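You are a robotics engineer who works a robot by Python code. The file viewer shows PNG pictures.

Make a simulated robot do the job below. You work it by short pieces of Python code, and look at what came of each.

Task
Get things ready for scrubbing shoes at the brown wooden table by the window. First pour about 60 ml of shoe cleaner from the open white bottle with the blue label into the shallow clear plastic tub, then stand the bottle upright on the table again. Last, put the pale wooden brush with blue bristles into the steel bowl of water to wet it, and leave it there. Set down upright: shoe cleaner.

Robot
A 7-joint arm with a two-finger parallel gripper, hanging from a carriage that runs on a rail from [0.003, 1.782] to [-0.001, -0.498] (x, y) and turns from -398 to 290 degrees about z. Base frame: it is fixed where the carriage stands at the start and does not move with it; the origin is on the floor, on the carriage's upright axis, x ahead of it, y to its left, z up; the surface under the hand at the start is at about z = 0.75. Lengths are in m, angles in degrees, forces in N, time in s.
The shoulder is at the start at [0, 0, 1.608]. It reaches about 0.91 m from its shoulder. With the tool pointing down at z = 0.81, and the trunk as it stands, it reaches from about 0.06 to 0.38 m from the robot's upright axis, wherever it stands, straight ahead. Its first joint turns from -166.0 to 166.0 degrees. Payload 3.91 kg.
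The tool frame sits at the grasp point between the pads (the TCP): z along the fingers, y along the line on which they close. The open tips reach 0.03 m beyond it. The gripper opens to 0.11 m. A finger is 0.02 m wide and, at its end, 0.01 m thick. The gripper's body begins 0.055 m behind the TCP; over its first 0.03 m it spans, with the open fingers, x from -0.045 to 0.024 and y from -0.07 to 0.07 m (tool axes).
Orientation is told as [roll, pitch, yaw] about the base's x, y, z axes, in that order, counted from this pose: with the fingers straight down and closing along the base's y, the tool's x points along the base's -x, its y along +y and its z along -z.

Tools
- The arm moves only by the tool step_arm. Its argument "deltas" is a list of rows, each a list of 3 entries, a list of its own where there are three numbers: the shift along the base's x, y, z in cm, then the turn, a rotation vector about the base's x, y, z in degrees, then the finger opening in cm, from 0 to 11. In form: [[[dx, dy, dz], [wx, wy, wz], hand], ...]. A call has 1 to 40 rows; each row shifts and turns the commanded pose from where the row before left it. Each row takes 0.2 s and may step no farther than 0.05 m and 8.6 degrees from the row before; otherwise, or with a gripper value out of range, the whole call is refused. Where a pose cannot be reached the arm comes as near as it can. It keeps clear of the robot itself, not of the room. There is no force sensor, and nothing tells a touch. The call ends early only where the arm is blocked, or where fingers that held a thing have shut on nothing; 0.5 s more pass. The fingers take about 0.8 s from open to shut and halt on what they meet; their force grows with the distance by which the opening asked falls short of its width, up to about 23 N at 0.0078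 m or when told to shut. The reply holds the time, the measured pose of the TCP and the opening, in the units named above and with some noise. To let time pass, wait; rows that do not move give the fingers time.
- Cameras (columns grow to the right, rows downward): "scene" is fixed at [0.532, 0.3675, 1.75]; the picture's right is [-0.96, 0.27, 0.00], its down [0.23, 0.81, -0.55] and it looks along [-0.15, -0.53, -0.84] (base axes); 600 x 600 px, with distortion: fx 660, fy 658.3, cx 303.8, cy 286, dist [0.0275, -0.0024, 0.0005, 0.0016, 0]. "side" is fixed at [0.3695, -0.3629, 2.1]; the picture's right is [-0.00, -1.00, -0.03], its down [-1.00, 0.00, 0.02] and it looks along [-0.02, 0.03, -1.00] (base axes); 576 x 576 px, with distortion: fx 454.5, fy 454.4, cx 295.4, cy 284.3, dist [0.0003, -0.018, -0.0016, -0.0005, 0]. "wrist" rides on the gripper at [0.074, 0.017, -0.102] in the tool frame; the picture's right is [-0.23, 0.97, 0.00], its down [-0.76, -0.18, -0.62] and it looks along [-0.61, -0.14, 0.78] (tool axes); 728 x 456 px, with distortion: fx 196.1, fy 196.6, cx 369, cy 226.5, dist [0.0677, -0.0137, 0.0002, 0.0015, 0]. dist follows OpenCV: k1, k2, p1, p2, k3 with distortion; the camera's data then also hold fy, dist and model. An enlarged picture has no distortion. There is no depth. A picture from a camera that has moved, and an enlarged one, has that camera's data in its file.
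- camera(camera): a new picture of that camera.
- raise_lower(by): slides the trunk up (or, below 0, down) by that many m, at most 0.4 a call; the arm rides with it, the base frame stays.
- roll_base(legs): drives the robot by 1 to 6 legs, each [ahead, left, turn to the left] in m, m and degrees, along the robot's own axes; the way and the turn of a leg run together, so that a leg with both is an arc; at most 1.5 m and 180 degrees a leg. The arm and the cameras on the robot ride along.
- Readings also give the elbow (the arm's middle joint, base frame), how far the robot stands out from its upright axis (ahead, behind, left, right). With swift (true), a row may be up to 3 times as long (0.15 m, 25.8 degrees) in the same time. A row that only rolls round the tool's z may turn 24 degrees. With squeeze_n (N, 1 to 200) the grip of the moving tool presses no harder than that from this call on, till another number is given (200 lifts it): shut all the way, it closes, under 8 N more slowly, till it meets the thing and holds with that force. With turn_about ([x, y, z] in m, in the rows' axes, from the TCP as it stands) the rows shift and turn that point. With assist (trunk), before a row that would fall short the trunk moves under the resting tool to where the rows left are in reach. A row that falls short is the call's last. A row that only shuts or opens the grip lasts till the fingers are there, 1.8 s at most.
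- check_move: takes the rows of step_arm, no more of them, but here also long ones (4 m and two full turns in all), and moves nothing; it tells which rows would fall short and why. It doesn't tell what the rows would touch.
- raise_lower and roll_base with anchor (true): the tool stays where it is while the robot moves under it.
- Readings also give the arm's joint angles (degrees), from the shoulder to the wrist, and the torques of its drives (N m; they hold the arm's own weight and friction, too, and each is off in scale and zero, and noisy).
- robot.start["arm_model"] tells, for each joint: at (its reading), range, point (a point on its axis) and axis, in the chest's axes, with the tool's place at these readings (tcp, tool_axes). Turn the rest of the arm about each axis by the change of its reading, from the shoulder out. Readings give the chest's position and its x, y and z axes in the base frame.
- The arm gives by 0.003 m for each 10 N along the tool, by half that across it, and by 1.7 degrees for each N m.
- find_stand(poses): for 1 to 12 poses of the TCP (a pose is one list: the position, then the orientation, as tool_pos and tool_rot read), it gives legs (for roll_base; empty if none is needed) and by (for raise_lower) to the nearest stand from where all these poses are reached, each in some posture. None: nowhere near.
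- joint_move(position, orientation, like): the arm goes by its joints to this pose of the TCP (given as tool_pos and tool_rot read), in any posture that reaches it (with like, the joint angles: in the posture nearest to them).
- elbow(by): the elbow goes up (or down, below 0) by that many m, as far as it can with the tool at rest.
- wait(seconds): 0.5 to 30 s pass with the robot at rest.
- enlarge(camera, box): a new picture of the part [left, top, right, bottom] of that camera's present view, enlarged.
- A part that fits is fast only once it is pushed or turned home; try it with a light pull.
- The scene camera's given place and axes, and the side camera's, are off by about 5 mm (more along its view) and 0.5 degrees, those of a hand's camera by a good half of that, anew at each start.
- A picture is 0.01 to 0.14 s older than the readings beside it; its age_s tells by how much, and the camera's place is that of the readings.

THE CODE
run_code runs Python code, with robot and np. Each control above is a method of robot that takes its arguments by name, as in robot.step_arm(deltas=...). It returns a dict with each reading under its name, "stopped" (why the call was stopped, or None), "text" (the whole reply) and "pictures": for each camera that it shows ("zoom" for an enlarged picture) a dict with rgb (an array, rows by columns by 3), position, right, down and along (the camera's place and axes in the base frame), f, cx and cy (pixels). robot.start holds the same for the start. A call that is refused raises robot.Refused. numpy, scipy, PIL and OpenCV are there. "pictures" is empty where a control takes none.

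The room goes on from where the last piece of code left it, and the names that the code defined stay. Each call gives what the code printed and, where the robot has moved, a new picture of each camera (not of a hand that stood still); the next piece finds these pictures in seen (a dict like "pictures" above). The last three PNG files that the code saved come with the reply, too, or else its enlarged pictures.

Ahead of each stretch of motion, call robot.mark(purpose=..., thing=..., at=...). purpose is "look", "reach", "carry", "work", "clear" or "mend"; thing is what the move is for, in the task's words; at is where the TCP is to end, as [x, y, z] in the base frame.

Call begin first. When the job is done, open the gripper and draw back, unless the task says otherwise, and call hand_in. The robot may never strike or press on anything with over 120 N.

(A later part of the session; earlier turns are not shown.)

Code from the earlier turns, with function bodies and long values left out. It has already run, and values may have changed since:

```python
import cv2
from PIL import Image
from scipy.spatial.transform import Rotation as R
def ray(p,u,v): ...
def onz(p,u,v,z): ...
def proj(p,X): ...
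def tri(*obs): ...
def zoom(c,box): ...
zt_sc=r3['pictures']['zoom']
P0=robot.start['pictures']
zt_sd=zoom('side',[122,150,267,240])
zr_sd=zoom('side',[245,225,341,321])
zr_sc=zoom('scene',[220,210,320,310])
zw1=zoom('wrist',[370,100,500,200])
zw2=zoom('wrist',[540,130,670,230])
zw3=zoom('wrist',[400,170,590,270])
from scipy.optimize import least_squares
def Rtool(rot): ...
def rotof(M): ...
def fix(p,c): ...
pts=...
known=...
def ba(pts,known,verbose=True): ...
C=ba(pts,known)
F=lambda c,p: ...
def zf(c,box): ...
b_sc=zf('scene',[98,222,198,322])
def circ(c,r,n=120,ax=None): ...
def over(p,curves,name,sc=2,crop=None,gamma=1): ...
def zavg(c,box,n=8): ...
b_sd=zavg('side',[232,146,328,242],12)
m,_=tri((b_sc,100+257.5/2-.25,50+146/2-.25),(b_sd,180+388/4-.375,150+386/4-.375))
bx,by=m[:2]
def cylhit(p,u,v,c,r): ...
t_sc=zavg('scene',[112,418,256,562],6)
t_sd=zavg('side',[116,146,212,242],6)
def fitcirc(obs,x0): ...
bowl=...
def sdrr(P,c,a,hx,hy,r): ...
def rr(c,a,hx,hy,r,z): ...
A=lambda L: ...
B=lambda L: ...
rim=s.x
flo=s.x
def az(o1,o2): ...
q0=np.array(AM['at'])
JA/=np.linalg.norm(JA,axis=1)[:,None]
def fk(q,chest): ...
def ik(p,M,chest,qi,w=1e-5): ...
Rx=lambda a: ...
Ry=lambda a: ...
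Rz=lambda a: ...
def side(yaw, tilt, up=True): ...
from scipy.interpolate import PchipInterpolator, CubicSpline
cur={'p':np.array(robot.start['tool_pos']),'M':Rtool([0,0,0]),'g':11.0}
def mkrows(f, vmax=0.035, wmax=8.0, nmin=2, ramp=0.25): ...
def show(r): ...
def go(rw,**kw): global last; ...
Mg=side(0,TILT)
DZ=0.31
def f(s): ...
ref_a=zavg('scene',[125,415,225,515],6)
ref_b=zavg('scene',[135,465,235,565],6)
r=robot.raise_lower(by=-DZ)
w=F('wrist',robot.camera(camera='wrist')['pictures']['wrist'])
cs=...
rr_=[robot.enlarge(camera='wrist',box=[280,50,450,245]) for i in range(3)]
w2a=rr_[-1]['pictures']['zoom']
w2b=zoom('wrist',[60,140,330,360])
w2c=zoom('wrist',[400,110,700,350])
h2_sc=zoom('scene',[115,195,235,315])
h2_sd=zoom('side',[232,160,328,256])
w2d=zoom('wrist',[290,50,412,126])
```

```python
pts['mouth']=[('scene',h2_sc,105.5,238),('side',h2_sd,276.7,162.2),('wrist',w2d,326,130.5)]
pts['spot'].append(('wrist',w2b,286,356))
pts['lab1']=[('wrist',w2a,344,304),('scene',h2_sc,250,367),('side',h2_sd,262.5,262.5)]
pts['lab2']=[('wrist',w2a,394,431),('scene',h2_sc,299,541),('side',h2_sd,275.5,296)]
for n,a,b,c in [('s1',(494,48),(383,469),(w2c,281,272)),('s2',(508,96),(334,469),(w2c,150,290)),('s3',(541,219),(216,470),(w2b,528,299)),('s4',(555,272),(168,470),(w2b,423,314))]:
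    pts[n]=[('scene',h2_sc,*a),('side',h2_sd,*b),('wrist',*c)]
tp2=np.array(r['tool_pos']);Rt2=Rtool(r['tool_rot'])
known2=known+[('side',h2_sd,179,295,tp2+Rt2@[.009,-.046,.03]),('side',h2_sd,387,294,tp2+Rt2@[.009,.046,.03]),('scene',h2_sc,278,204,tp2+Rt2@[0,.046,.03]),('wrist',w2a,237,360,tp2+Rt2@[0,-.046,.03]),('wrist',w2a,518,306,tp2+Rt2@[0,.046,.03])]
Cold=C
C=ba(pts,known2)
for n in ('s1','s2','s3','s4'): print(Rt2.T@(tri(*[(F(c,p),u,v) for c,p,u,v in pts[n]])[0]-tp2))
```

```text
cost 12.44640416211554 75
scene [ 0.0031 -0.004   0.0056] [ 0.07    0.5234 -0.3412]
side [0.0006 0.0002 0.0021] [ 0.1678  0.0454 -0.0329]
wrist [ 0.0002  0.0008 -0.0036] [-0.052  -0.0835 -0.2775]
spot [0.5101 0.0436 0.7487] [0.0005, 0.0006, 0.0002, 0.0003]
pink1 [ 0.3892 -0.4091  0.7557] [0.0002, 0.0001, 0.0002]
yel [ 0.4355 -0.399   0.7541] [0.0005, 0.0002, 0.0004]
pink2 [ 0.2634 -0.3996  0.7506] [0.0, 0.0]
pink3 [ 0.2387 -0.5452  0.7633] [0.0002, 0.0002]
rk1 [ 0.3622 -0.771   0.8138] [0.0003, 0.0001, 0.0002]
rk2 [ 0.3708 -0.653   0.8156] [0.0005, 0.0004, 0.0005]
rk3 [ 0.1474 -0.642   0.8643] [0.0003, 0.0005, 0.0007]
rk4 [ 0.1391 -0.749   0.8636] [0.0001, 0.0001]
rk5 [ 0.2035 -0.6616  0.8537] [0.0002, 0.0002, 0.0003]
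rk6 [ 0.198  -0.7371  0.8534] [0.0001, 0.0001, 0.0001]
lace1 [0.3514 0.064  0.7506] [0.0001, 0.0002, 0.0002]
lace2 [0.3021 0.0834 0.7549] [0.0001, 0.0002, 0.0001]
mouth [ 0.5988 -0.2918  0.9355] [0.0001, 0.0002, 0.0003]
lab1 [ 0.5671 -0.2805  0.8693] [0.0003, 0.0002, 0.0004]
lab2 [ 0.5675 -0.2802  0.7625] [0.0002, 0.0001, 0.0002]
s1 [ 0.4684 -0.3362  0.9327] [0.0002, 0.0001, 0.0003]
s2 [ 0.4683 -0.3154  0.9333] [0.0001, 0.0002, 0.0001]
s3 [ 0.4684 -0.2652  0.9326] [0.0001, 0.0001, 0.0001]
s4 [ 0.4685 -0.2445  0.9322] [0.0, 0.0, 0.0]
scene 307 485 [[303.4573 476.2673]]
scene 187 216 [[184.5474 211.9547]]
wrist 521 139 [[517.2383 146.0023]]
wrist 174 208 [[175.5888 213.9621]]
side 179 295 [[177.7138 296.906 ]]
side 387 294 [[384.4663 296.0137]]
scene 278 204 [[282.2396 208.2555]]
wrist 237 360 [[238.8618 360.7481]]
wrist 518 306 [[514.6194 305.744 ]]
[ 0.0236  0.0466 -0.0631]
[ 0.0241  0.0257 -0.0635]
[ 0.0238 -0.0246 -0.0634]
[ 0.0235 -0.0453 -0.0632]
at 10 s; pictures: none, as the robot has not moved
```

```python
def refix(c,p):
    q=dict(p)
    for k in ('position','right','down','along'): q[k]=P0[c][k]
    return F(c,q)
t_sc=refix('scene',t_sc);t_sd=refix('side',t_sd);b_sc=refix('scene',b_sc);b_sd=refix('side',b_sd);ref_a=refix('scene',ref_a);ref_b=refix('scene',ref_b)
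Zt_sc=F('scene',zt_sc);Zt_sd=F('side',zt_sd);Zw2=F('wrist',zw2);Zw3=F('wrist',zw3);Zw1=F('wrist',zw1);Zr_sc=F('scene',zr_sc);Zr_sd=F('side',zr_sd)
W2a,W2b,W2d=F('wrist',w2a),F('wrist',w2b),F('wrist',w2d)
bowl,e=fitcirc([(Zt_sc,[(143,175),(290,36),(415,145),(265,279),(185,256),(370,235)]),(Zt_sd,[(270,280),(407,142),(544,280),(407,417)]),(Zw3,[(667,215),(560,152),(630,298)]),(W2b,[(293,225),(525,13),(609,90),(375,300),(400,58)])],[.6,-.14,.85,.1]);print('bowl',bowl,e)
wat,e=fitcirc([(Zt_sc,[(181,190),(300,90),(403,175),(215,123),(370,113)]),(Zt_sd,[(308,293),(420,181),(533,293),(415,407)]),(Zw3,[(575,180),(560,228)]),(W2b,[(402,230),(550,86),(450,130)])],[.6,-.14,.80,.08]);print('water',wat,e)
obs=[(t_sc,A([(198,335),(310,1020),(300,155),(640,60),(826,160),(980,830),(880,1026),(500,1143),(222,208),(780,80),(965,968),(360,1120)])),
     (t_sd,B([(200,101),(690,92),(83,210),(87,460),(210,571),(690,563),(110,130),(118,545)]))]
s=least_squares(lambda x:[sdrr(onz(p,u,v,x[6]),x[:2],*x[2:6]) for p,uv in obs for u,v in uv],rim);rim=s.x;print('rim',rim,np.abs(s.fun).max())
obs=[(t_sc,A([(373,430),(463,970),(440,330),(640,274),(754,340),(866,850),(800,984),(580,1050),(390,365),(725,290),(855,945),(497,1033)])),
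     (t_sd,B([(310,227),(690,220),(238,300),(241,440),(320,508),(690,501),(258,247),(262,490)]))]
s=least_squares(lambda x:[sdrr(onz(p,u,v,x[6]),x[:2],*x[2:6]) for p,uv in obs for u,v in uv],flo);flo=s.x;print('floor',flo,np.abs(s.fun).max())
a_=lambda L:[(100+u/2-.25,50+v/2-.25) for u,v in L]
b_=lambda L:[(180+u/4-.375,150+v/4-.375) for u,v in L]
mo,e=fitcirc([(W2d,[(200,175),(453,97),(390,63),(265,209),(280,90),(380,178)]),(b_sc,a_([(144,160),(369,135),(270,56),(240,235)])),(b_sd,b_([(524,385),(388,519),(254,385),(388,252)]))],[.6,-.29,.935,.0145]);print('mouth inner',mo,e)
bx,by,zm=mo[:3]
prof=[(0.0155,zm),(0.0155,zm-.023),(0.024,zm-.032),(0.031,zm-.041),(0.0335,zm-.05),(0.0335,.83),(0.0335,0.757)]
cs=[circ([bx,by,z],r_) for r_,z in prof]
over(W2a,cs,'a.png',3,[230,0,500,453]);over(W2a,[],'b.png',4,[230,70,500,300])
for (u,v) in [(520,305),(400,325),(620,468),(450,500)]:
    print(u,v,[cylhit(b_sd,232+u/10-.45,200+v/10-.45,mo[:2],r_)[2].round(4) for r_ in (0.032,0.0325)])
```

```text
bowl [ 0.6028 -0.136   0.8362  0.0962] 0.00171154170126038
water [ 0.6032 -0.1356  0.7792  0.0825] 0.0015672565357301577
rim [0.6097 0.0488 0.0143 0.0563 0.0879 0.0236 0.7934] 0.0007294595835582243
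floor [0.6099 0.0489 0.0117 0.0351 0.0663 0.0164 0.748 ] 0.0007938077528796411
mouth inner [ 0.5987 -0.2917  0.9353  0.0142] 0.0004440906900658164
520 305 [np.float64(0.8131), np.float64(0.8108)]
400 325 [np.float64(0.8151), np.float64(0.8128)]
620 468 [np.float64(0.773), np.float64(0.7705)]
450 500 [np.float64(0.7738), np.float64(0.7713)]
at 10 s; pictures: a.png, b.png
```

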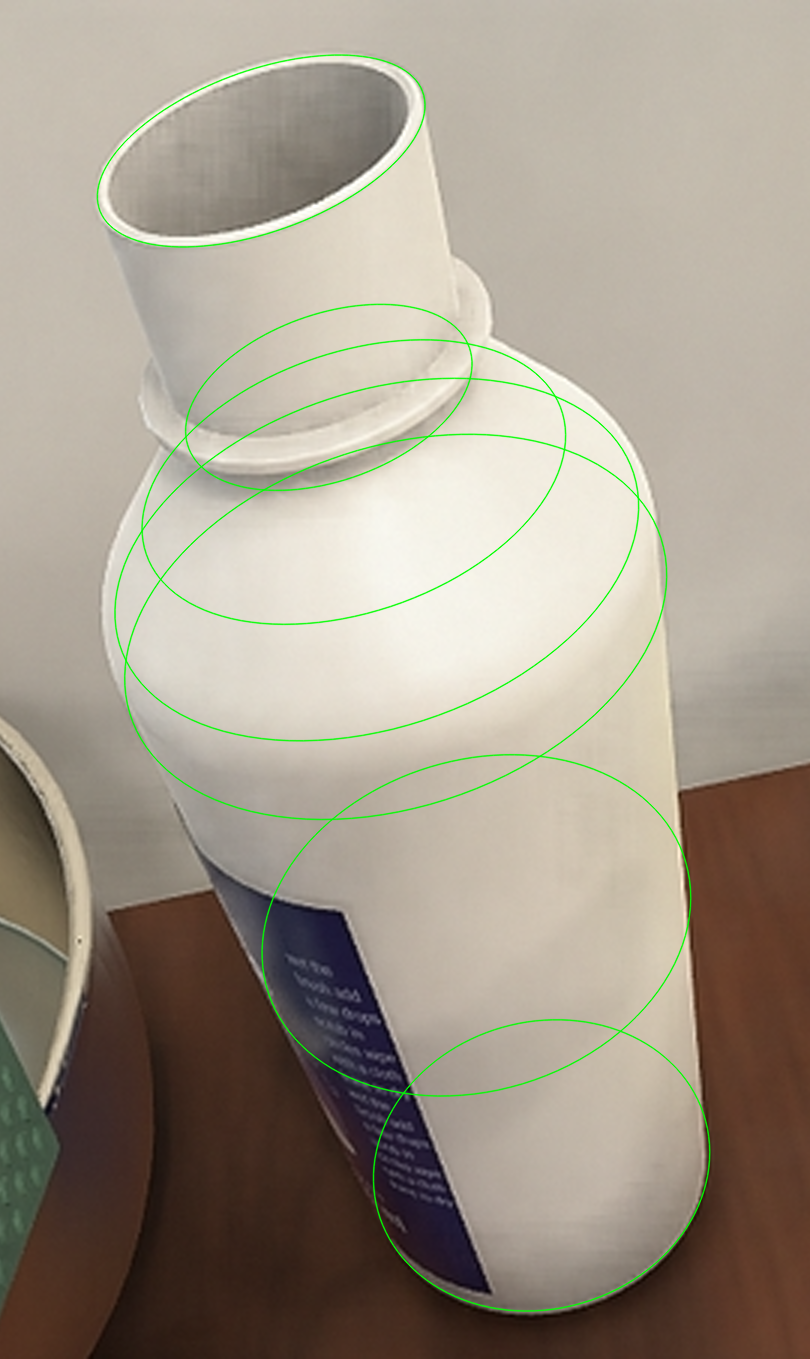

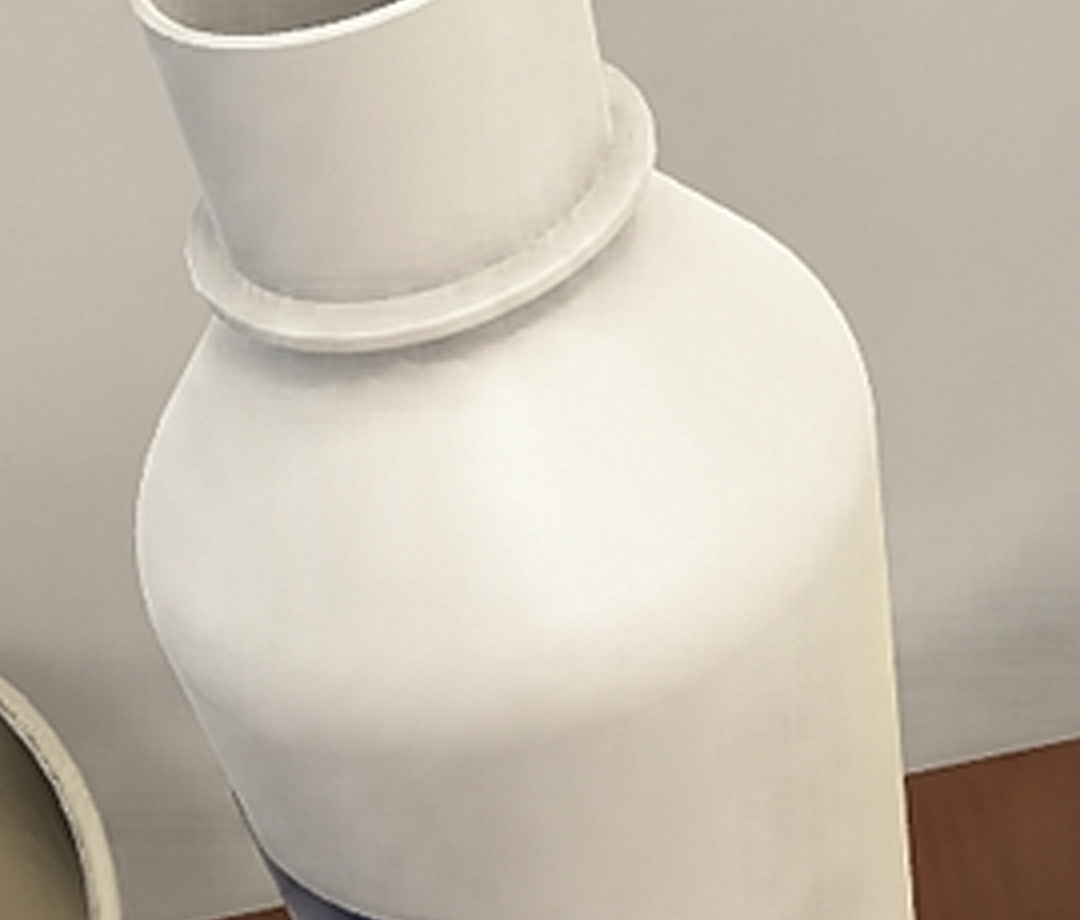

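```python
cur['p']=np.array(r['tool_pos'])
pg=np.array([bx-0.002,by,0.858])
def line(p1,M1=None,g=None):
    p0,M0,g0=cur['p'].copy(),cur['M'].copy(),cur['g'];p1=np.array(p1)
    rv=R.from_matrix((M0 if M1 is None else M1)@M0.T).as_rotvec()
    return lambda s:(p0+(p1-p0)*s,R.from_rotvec(rv*s).as_matrix()@M0,g0 if g is None else g)
robot.mark(purpose='reach',thing='open white bottle of shoe cleaner',at=pg.tolist())
r=go(mkrows(line(pg,g=8.5),vmax=0.018,ramp=0.3))
h3=zf('side',[232,150,328,246]);h3s=zf('scene',[105,215,225,335])
```

```text
{'stopped': None, 'time_s': 12.1, 'tool_pos': [0.5959, -0.2917, 0.8558], 'tool_rot': [0.5, 68.0, -179.4], 'finger_gap': 0.085, 'joint angles': [1.1, 69.5, 124.8, 69.1, -2.0, -69.0, 55.3], 'joint torques': [0.91, 20.55, -8.3, -0.99, 0.94, -0.67, -0.13], 'elbow': [0.3259, -0.0385, 1.1546], 'chest position': [-0.001, 0.0002, 1.2985]}
err [-0.0008 -0.     -0.0022] [-0.19 -0.    0.14]
at 12 s; pictures: scene, wrist, side, 080_zoom.png, 081_zoom.png
```

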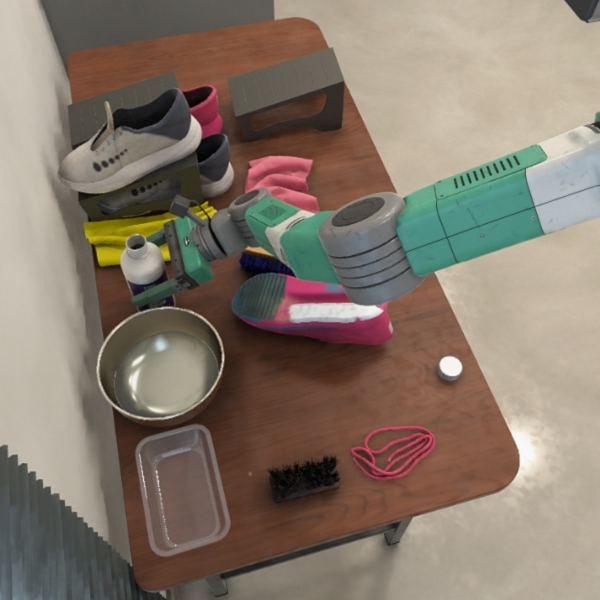

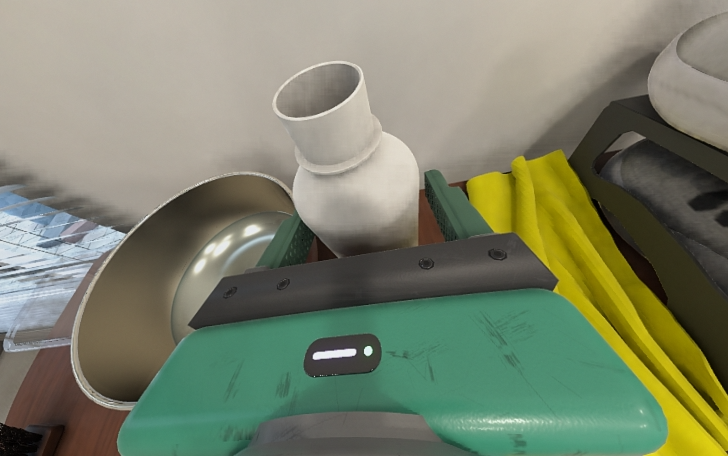

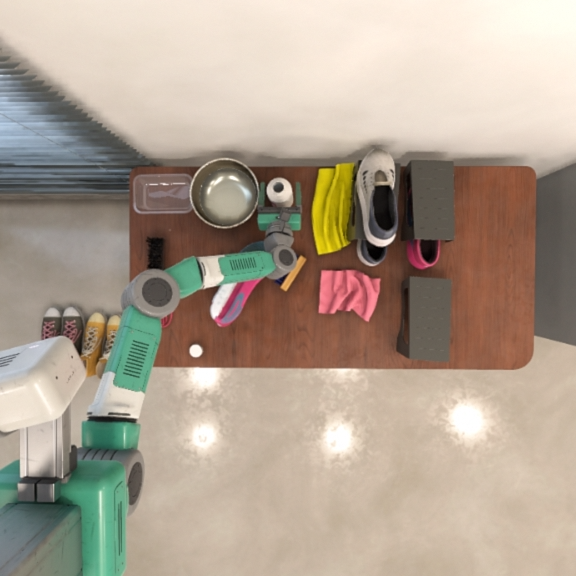

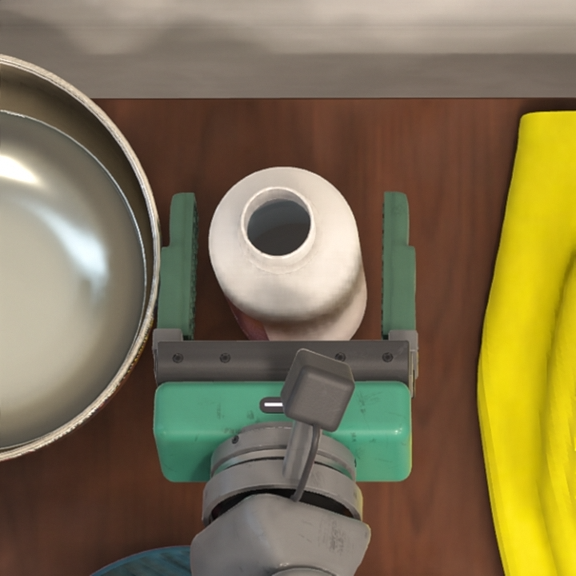

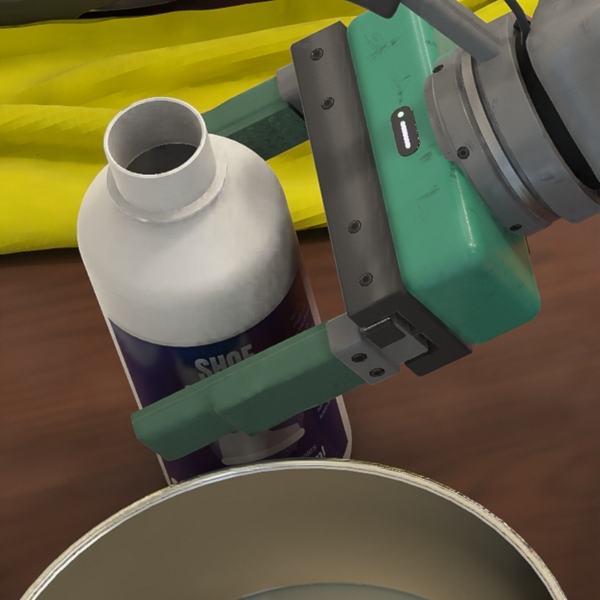

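```python
r=go(([[[0,0,0],[0,0,0],5.0]],(cur['p'],cur['M'],5.0)))
rg=r
wg=F('wrist',robot.camera(camera='wrist')['pictures']['wrist'])
wgz=zf('wrist',[250,45,440,165])
cs=[circ([bx,by,zm],0.0142),circ([bx,by,zm-.042],0.033)]
over(wg,cs,'a.png',3,[220,30,520,280])
# inner profile, depth below mouth
dd=np.array([0,.0228,.031,.036,.039,.043,.178,.183,.1855]);ri=np.array([.0142,.0142,.023,.0288,.031,.0319,.0319,.030,.026])
D=np.linspace(0,.1855,1856);RI=np.interp(D,dd,ri)
def Vret(th,head=0.0):
    t=np.radians(th); x=np.clip(((D*np.cos(t)+head)/np.sin(t)-.0142)/RI,-1,1)
    return float(np.sum(RI**2*(np.pi-np.arccos(x)+x*np.sqrt(1-x*x)))*1e-4*1e6)
for th in (1,45,55,60,65,70,72,74,76,78,80,82,84,86,88,90): print(th,round(Vret(th)),round(Vret(th,.002)))
for z in (.813,.83,.85,.87): print(z,np.sum(np.pi*RI[D>zm-z]**2)*100)
```

```text
{'stopped': None, 'time_s': 12.9, 'tool_pos': [0.5958, -0.2917, 0.8559], 'tool_rot': [0.6, 68.0, -179.4], 'finger_gap': 0.0654, 'joint angles': [1.1, 69.5, 124.9, 69.2, -2.0, -69.0, 55.2], 'joint torques': [1.27, 19.94, -8.54, -1.25, 0.78, -0.69, -0.05], 'elbow': [0.3259, -0.0385, 1.1546], 'chest position': [-0.001, 0.0002, 1.2985]}
err [-0.0009 -0.     -0.0021] [-0.22 -0.    0.04]
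1 508 508
45 496 500
55 480 486
60 467 474
65 448 457
70 420 431
72 404 417
74 384 399
76 358 375
78 326 345
80 291 311
82 254 275
84 217 237
86 180 200
88 144 163
90 109 128
0.813 199.23402043938597
0.83 253.5815941431176
0.85 317.51991614750773
0.87 381.45823815189794
at 13 s; pictures: scene, wrist, side, a.png
```

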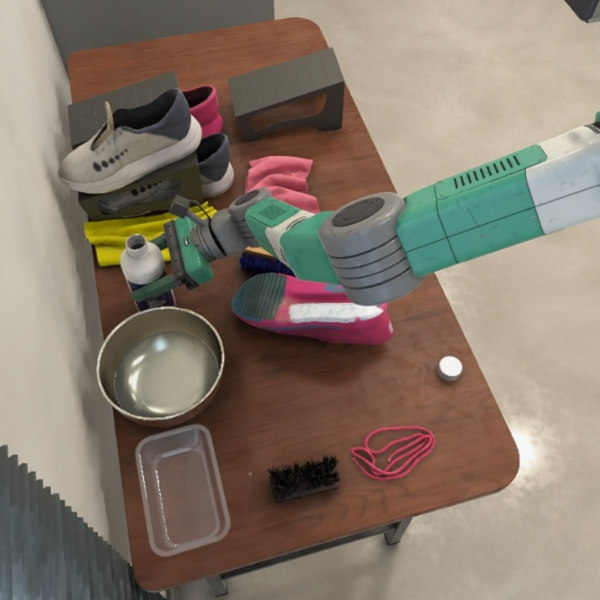

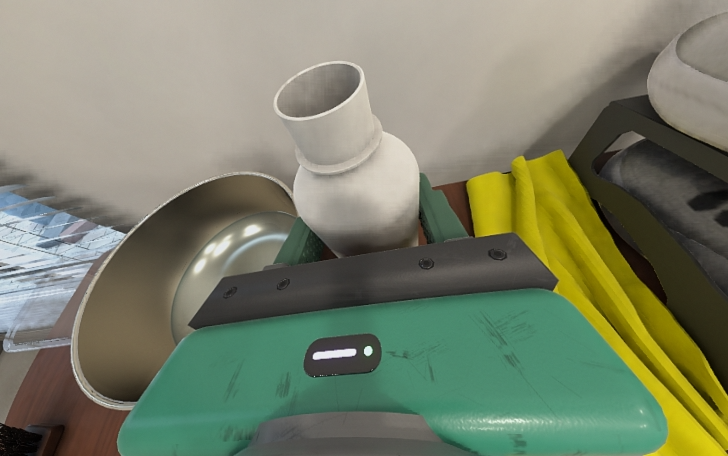

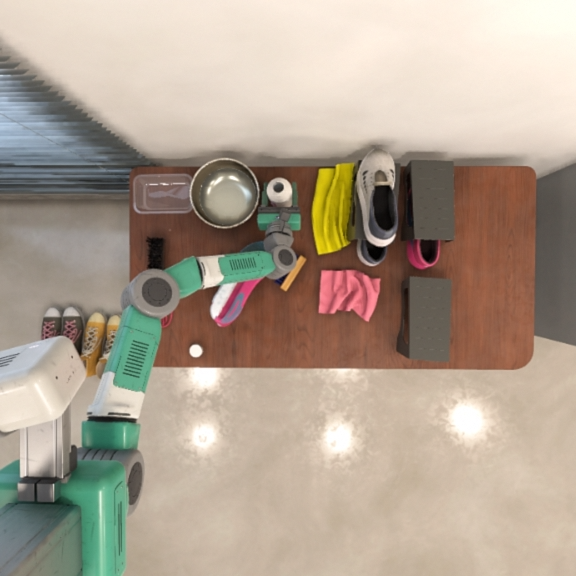

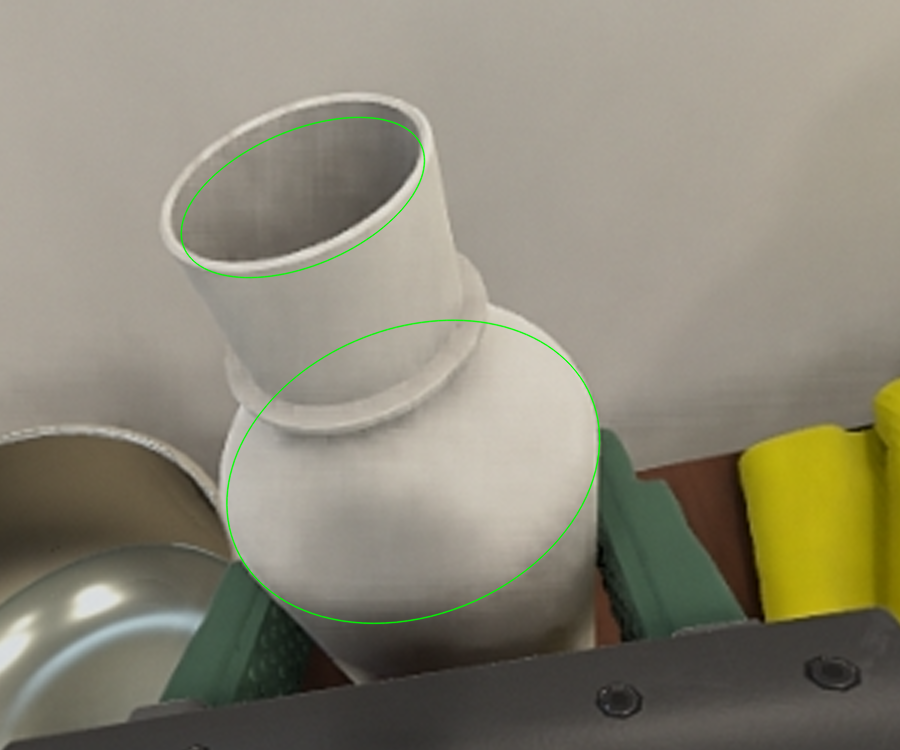

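```python
pG=np.array(rg['tool_pos']); cmdG=cur['p'].copy()
mo_off=np.array([0.002,0.0005,0.0805])   # mouth centre from TCP with the bottle upright
def Bm(th,ps): return Rx(th)@Rz(ps)
def pourpose(lip,th,ps=-20):
    Bq=Bm(th,ps);mc=np.array(lip)-Rx(th)@[0,-.0142,0];return mc-Bq@mo_off,Bq@Mg
bot=np.vstack([circ(mo_off-[0,0,d],r_,24) for d,r_ in [(0,.0155),(.02,.018)]+[(d,.033) for d in np.linspace(.04,.188,20)]])
def box(x,y,z,n=6): return np.array([[a,b,c] for a in np.linspace(*x,n) for b in np.linspace(*y,n) for c in np.linspace(*z,n)])
def handpts(g):
    h=g/2
    return np.vstack([box((-.011,.011),(s*h,s*(h+.011)),(0.005,.03)) for s in(1,-1)]+[box((-.012,.012),(s*h,s*(h+.016)),(-.055,.005)) for s in(1,-1)]+[box((-.024,.024),(-.06,.06),(-.11,-.055)),box((-.05,-.024),(-.02,.02),(-.11,-.055)),box((.058,.09),(0,.034),(-.12,-.085)),box((-.045,.045),(-.045,.045),(-.25,-.12))])
def clear(P):
    d={}
    rb=np.linalg.norm(P[:,:2]-bowl[:2],axis=1)
    d['bowl']=np.hypot(np.maximum(rb-bowl[3],0),np.maximum(P[:,2]-bowl[2],0)).min()
    def bx_(lo,hi): return np.linalg.norm(np.maximum(np.maximum(np.array(lo)-P,P-np.array(hi)),0),axis=1).min()
    d['tub']=bx_([.553,-.04,0],[.667,.137,.794]);d['bbrush']=bx_([.385,.048,0],[.49,.11,.79]);d['table']=bx_([.1,-1,0],[.7,.166,.749]);d['wall']=.705-P[:,0].max()
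    return d
def path(W):
    W=np.array(W,float);t=np.r_[0,np.cumsum(np.linalg.norm(np.diff(W*[1,1,1,.002,.002],axis=0),axis=1))];cs=PchipInterpolator(t/t[-1],W);g=cur['g']
    return lambda s:(cs(s)[:3],Bm(*cs(s)[3:])@Mg,g)
def report(f):
    o={}
    for s in np.linspace(0,1,60):
        p,M,_=f(s);P=np.vstack([bot@(M@Mg.T).T,handpts(.066)@M.T])+p
        for k,v in clear(P).items():
            if v<o.get(k,(9,))[0]: o[k]=(round(float(v),3),round(float(s),2))
    print(o)
Wa=[[*cmdG,0,0],[.597,-.292,.925,0,0],[.597,-.275,.968,0,0],[.597,-.22,.985,0,-3],[.60,-.1,.985,0,-9],[.603,0.02,.975,0,-14]]
Wb=[Wa[-1],[.606,.09,.952,22,-18],[.608,.122,.905,45,-20],[*pourpose([.61,.06,.895],62)[0],62,-20],[*pourpose([.61,.06,.868],72)[0],72,-20],[*pourpose([.61,.06,.853],80)[0],80,-20],[*pourpose([.61,.06,.85],90)[0],90,-20]]
report(path(Wa));report(path(Wb));print(np.array(Wb))
rwa=mkrows(path(Wa),vmax=0.03,wmax=5,ramp=0.25);print(len(rwa[0]))
allr=mkrows(path(Wa+Wb[1:]),vmax=0.04,wmax=7,ramp=0)
print(robot.check_move(deltas=allr[0])['text'])
```

```text
{'bowl': (0.014, 0.0), 'tub': (0.074, 1.0), 'bbrush': (0.116, 1.0), 'table': (0.001, 0.0), 'wall': (0.06, 1.0)}
{'bowl': (0.041, 0.0), 'tub': (0.007, 0.92), 'bbrush': (0.044, 0.93), 'table': (0.052, 0.92), 'wall': (0.052, 1.0)}
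[[  0.603    0.02     0.975    0.     -14.    ]
 [  0.606    0.09     0.952   22.     -18.    ]
 [  0.608    0.122    0.905   45.     -20.    ]
 [  0.6079   0.1378   0.8699  62.     -20.    ]
 [  0.6079   0.141    0.8568  72.     -20.    ]
 [  0.6079   0.1418   0.8532  80.     -20.    ]
 [  0.6079   0.1405   0.8644  90.     -20.    ]]
19
every row is in reach
at 13 s; pictures: scene, wrist, side
```

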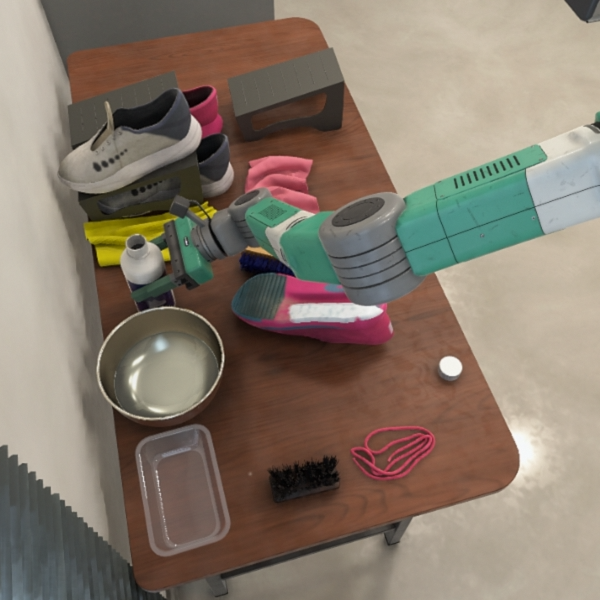

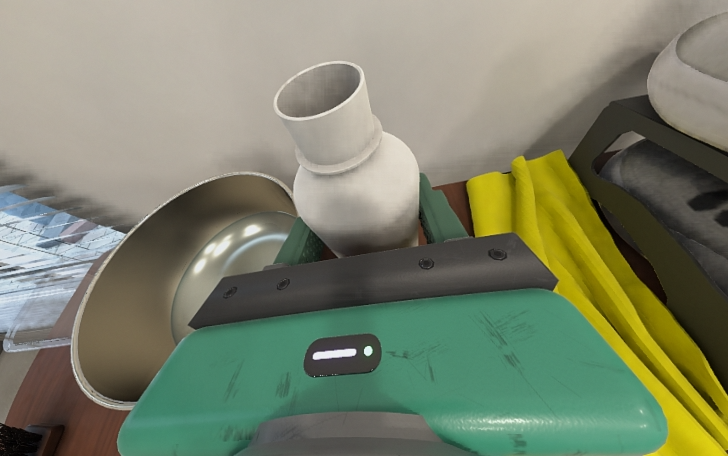

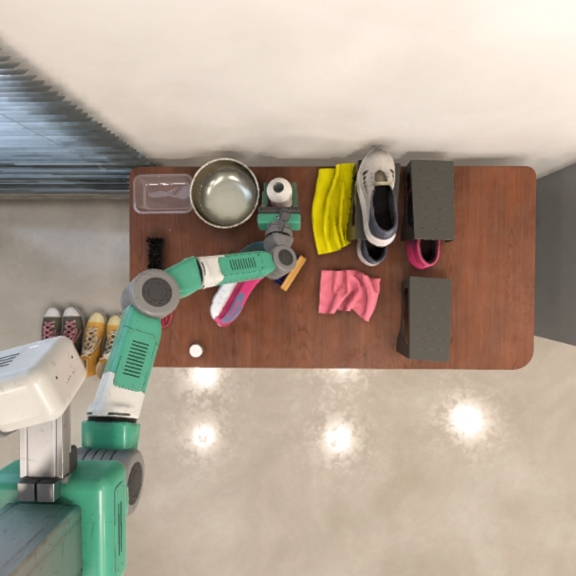

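```python
robot.mark(purpose='carry',thing='bottle of shoe cleaner',at=Wa[-1][:3])
r=go(rwa);rA=r
def around(c,X,n=8,half=None):
    u,v=proj(F(c,P0[c]),X)[0];h=half or (50 if c=='scene' else 48);W=600 if c=='scene' else 576
    u=int(np.clip(u,h,W-h));v=int(np.clip(v,h,W-h));return zavg(c,[u-h,v-h,u+h,v+h],n)
def crop(p,X,h,name,lo=0,hi=255,sc=8):
    u,v=np.round(proj(p,X)[0]).astype(int);im=p['f32'][v-h:v+h,u-h:u+h]
    im=np.clip((im-lo)/(hi-lo),0,1)*255
    Image.fromarray(cv2.resize(im.astype(np.float32),None,fx=sc,fy=sc,interpolation=cv2.INTER_CUBIC).clip(0,255).astype(np.uint8)).save(name);return lambda a,b:(u-h+(a+.5)/sc-.5,v-h+(b+.5)/sc-.5)
mc=np.array(r['tool_pos'])+mo_off
A_sd=around('side',mc,12);A_sc=around('scene',mc,8)
ca=crop(A_sd,mc,56,'a.png',30,200,8);cb=crop(A_sc,mc,112,'b.png',30,200,4)
```

```text
{'stopped': None, 'time_s': 17.2, 'tool_pos': [0.6038, 0.0189, 0.9762], 'tool_rot': [0.4, 67.8, 166.2], 'finger_gap': 0.0654, 'joint angles': [-51.7, 90.6, 130.8, 103.9, 24.6, -39.4, 53.9], 'joint torques': [1.13, 18.73, -11.68, -0.93, 0.88, -1.03, -0.07], 'elbow': [0.2422, 0.2627, 1.2771], 'chest position': [-0.0009, 0.0003, 1.2986]}
err [ 0.0008 -0.0011  0.0012] [-0.1   0.23 -0.17]
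at 17 s; pictures: scene, wrist, side, a.png, b.png
```

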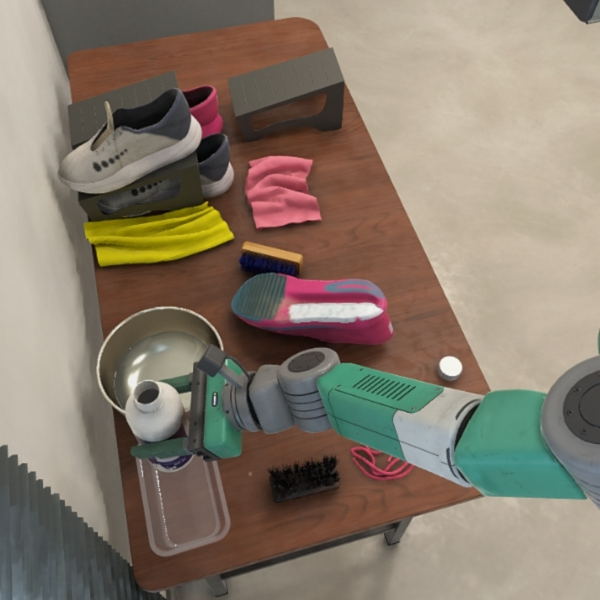

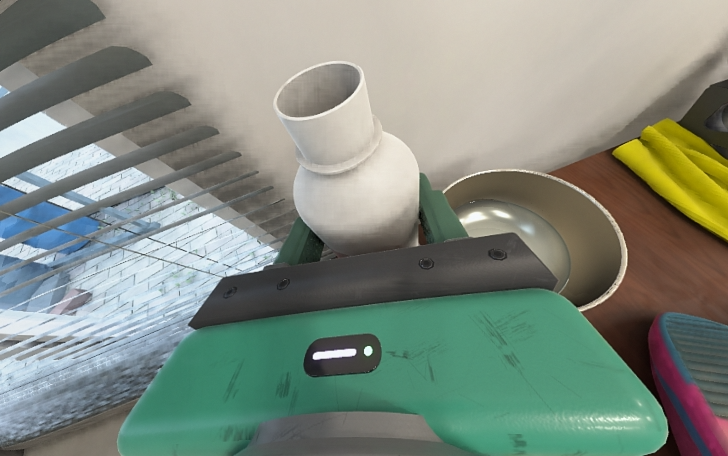

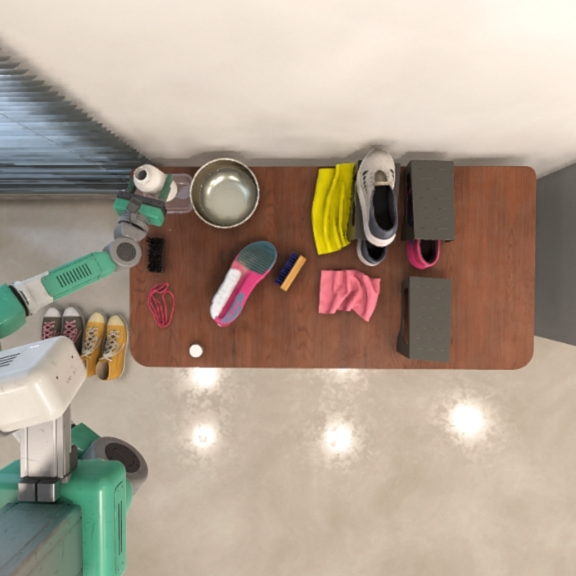

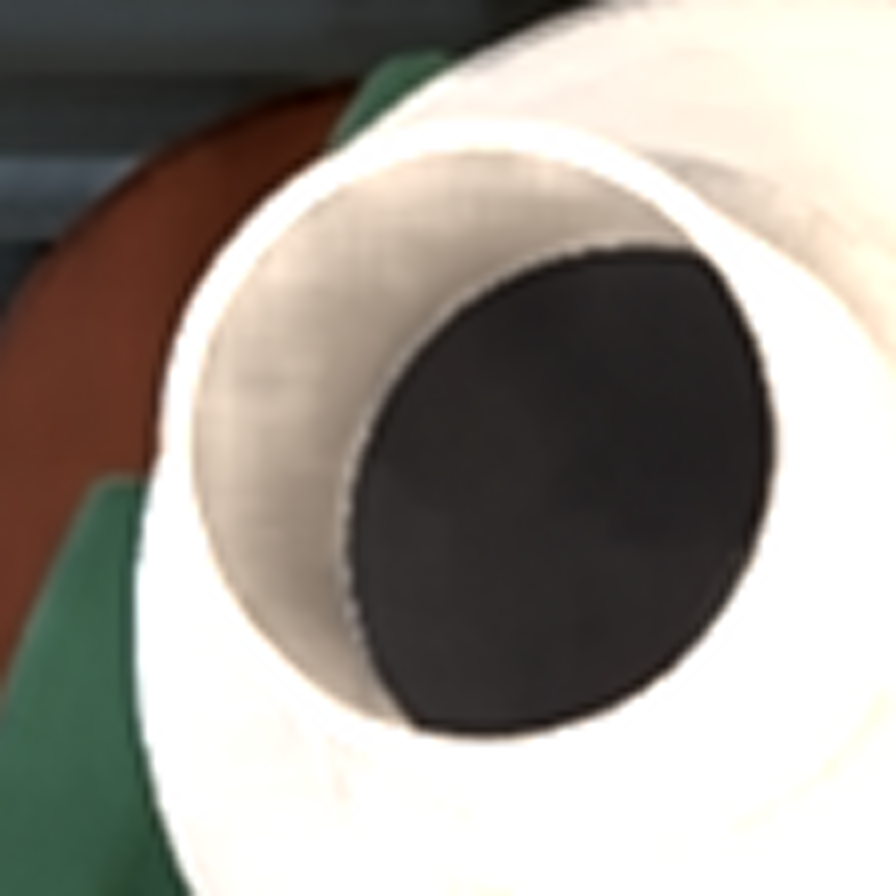

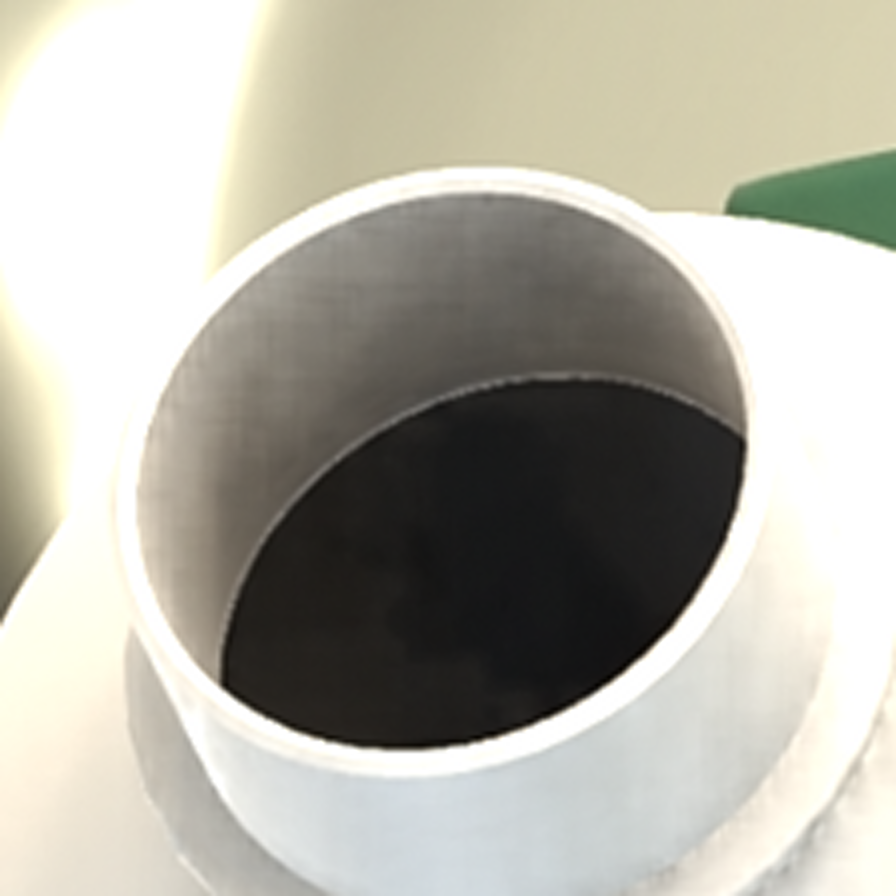

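```python
def axes(q):
    M=np.eye(3);o=[]
    for i in range(7): o.append(M@JA[i]);M=M@R.from_rotvec(JA[i]*np.radians(q[i]-q0[i])).as_matrix()
    return np.array(o)
def lever(q,off=np.zeros(3)):
    p,M,P=fk(np.array(q),np.zeros(3));return np.array([a@np.cross(p+off-Pi,[0,0,9.81]) for a,Pi in zip(axes(q),P)])
log=[([17.6,41.8,73.7,75.2,-39.7,-89.4,-85.7],[1.11,16.13,-7.63,5.09,.03,-.14,-.06]),([-1.0,74.9,129.0,89.0,-4.8,-83.9,51.5],[1.1,18.06,-8.72,-.58,.93,-.72,-.11]),([1.1,69.5,124.8,69.1,-2,-69,55.3],[.91,20.55,-8.3,-.99,.94,-.67,-.13]),(rg['joint angles'],rg['joint torques']),(rA['joint angles'],rA['joint torques'])]
for q,t in log: print(lever(q).round(2),t)
ca=crop(A_sd,mc,56,'a.png',45,85,8);cb=crop(A_sc,mc,112,'b.png',35,70,4)
h3['f32']=h3['rgb'].astype(float);crop(h3,[bx,by,zm],50,'c.png',35,105,8)
print(A_sd['f32'][int(ca(560,490)[1]),int(ca(560,490)[0])],b_sd['f32'][238,276],b_sd['f32'][228,280],b_sd['f32'][262,280])
```

```text
[ 0.    3.88 -2.27  2.59  0.    0.    0.  ] [1.11, 16.13, -7.63, 5.09, 0.03, -0.14, -0.06]
[ 0.    5.03 -2.84 -0.55  1.45 -1.16 -0.  ] [1.1, 18.06, -8.72, -0.58, 0.93, -0.72, -0.11]
[ 0.    5.9  -2.58 -0.84  1.43 -1.05 -0.  ] [0.91, 20.55, -8.3, -0.99, 0.94, -0.67, -0.13]
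[ 0.    5.89 -2.58 -0.84  1.43 -1.06 -0.  ] [1.27, 19.94, -8.54, -1.25, 0.78, -0.69, -0.05]
[ 0.    3.82 -4.53 -0.25  0.96 -1.1  -0.  ] [1.13, 18.73, -11.68, -0.93, 0.88, -1.03, -0.07]
[56.0833 53.9167 53.9167] [67.75   68.9167 69.    ] [68.25   71.5833 72.5   ] [58.75   54.8333 51.9167]
at 17 s; pictures: a.png, b.png, c.png
```

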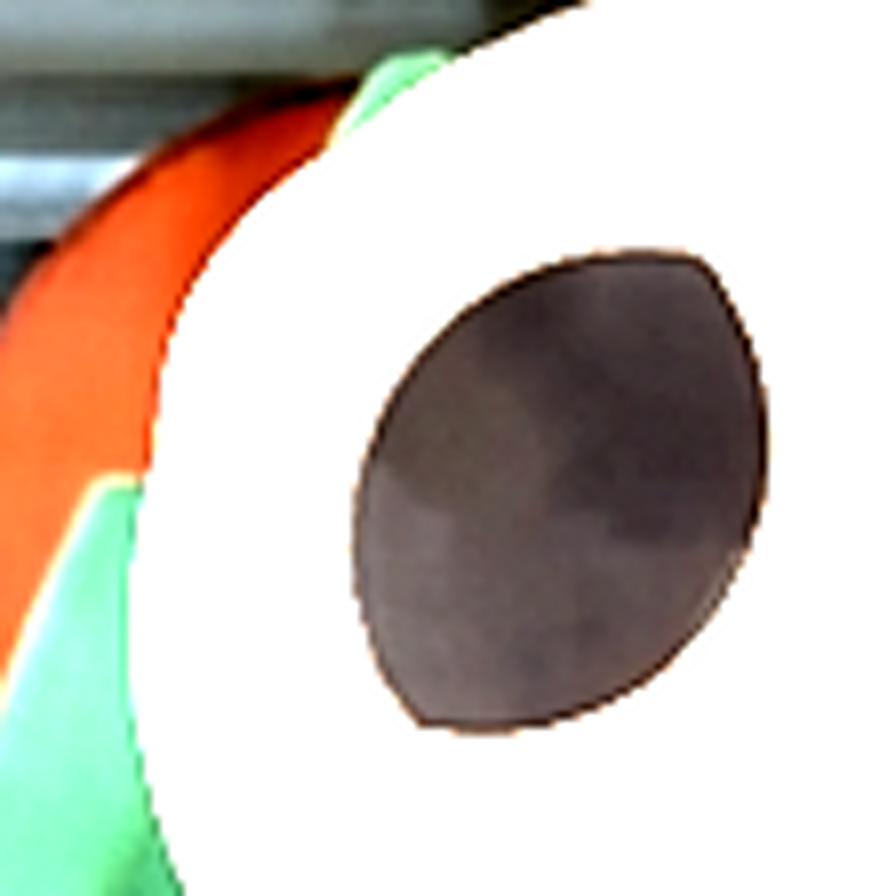

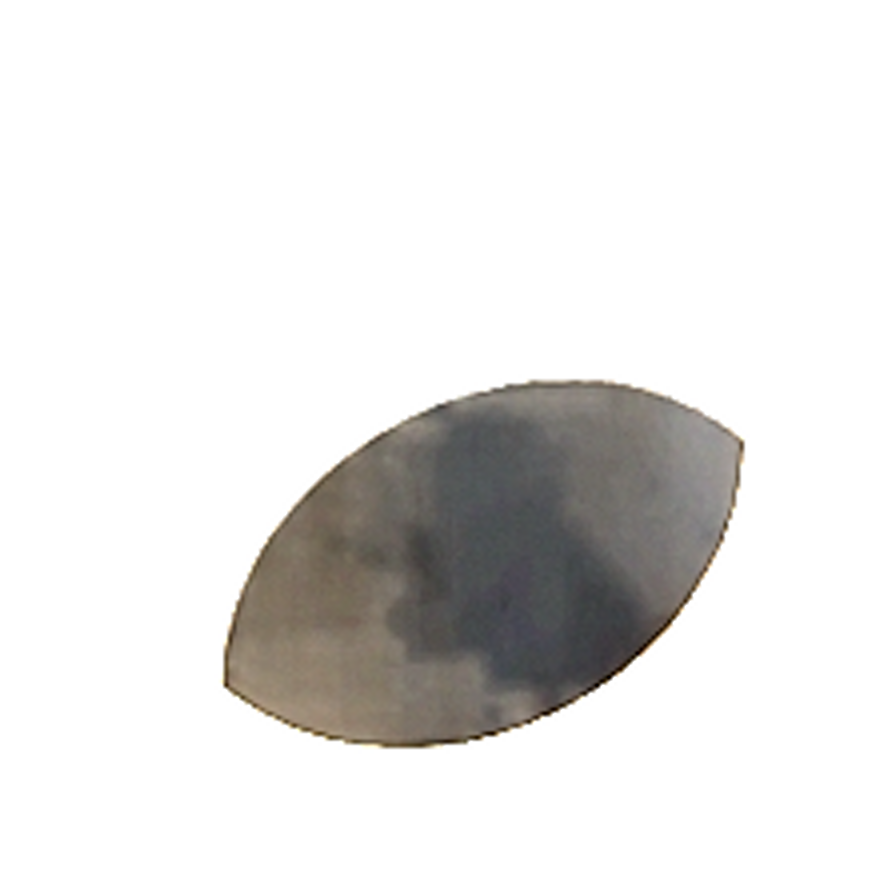

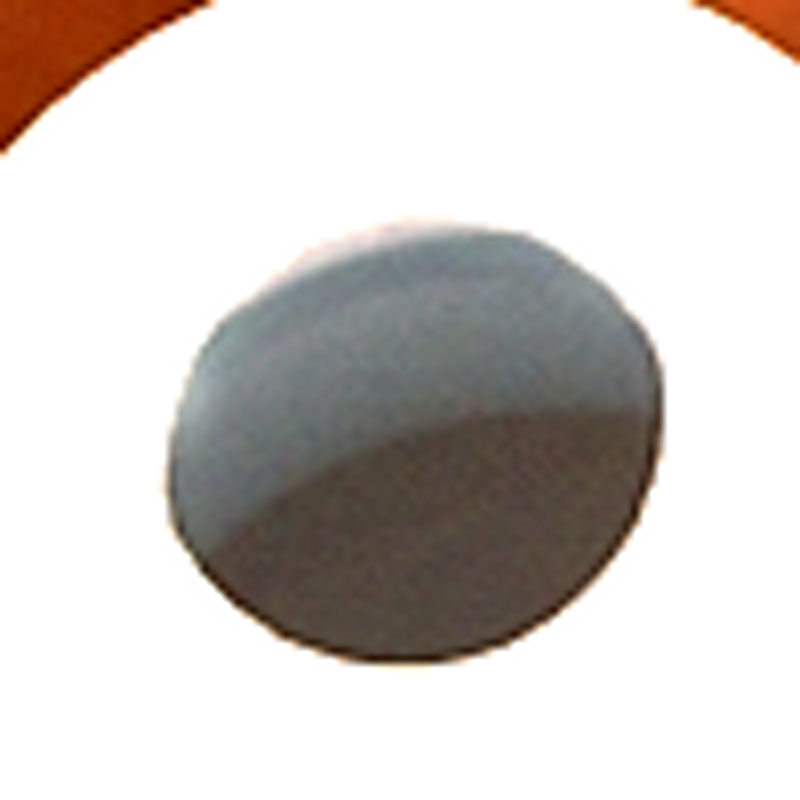

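```python
LY=0.064
def lipz(th): return float(np.interp(th,[62,72,77,82,88,95],[.898,.875,.865,.856,.848,.845]))
def PW(th): return [*pourpose([.61,LY,lipz(th)],th)[0],th,-20]
Wb=[Wa[-1],[.606,.09,.952,22,-18],[.608,.125,.907,45,-20],PW(62),PW(72),PW(77)]
report(path(Wb));report(path([PW(t) for t in (77,82,88,92)]))
rwb=mkrows(path(Wb),vmax=0.025,wmax=5.5,ramp=0.3);print(len(rwb[0]))
robot.mark(purpose='work',thing='pour shoe cleaner into the clear plastic tub',at=[float(x) for x in PW(77)[:3]])
r=go(rwb);TH=77
axT=Rtool(rg['tool_rot']).T@[0,0,1.]
def tilt(r): return float(np.degrees(np.arccos((Rtool(r['tool_rot'])@axT)[2])))
print(tilt(r))
def looks():
    a=zf('wrist',[250,10,440,165]);b=zf('side',[116,146,212,242]);c=zf('scene',[125,415,225,515]);return a,b,c
L77=looks()
```

```text
{'bowl': (0.041, 0.0), 'tub': (0.016, 1.0), 'bbrush': (0.053, 1.0), 'table': (0.059, 1.0), 'wall': (0.052, 1.0)}
{'bowl': (0.076, 1.0), 'tub': (0.013, 0.25), 'bbrush': (0.047, 0.85), 'table': (0.058, 0.27), 'wall': (0.052, 1.0)}
21
{'stopped': None, 'time_s': 22.0, 'tool_pos': [0.6073, 0.1454, 0.8596], 'tool_rot': [-66.7, 5.0, 110.5], 'finger_gap': 0.0654, 'joint angles': [-50.7, 74.6, 132.7, 85.4, 14.2, -56.9, 138.2], 'joint torques': [0.94, 20.3, -10.01, -0.86, 1.22, -1.01, -0.03], 'elbow': [0.2336, 0.2445, 1.1783], 'chest position': [-0.0009, 0.0002, 1.2989]}
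err [-0.0006 -0.0003 -0.0013] [-0.2  -0.02 -0.19]
77.00757455587268
at 23 s; pictures: scene, wrist, side, 112_zoom.png, 113_zoom.png, 114_zoom.png
```

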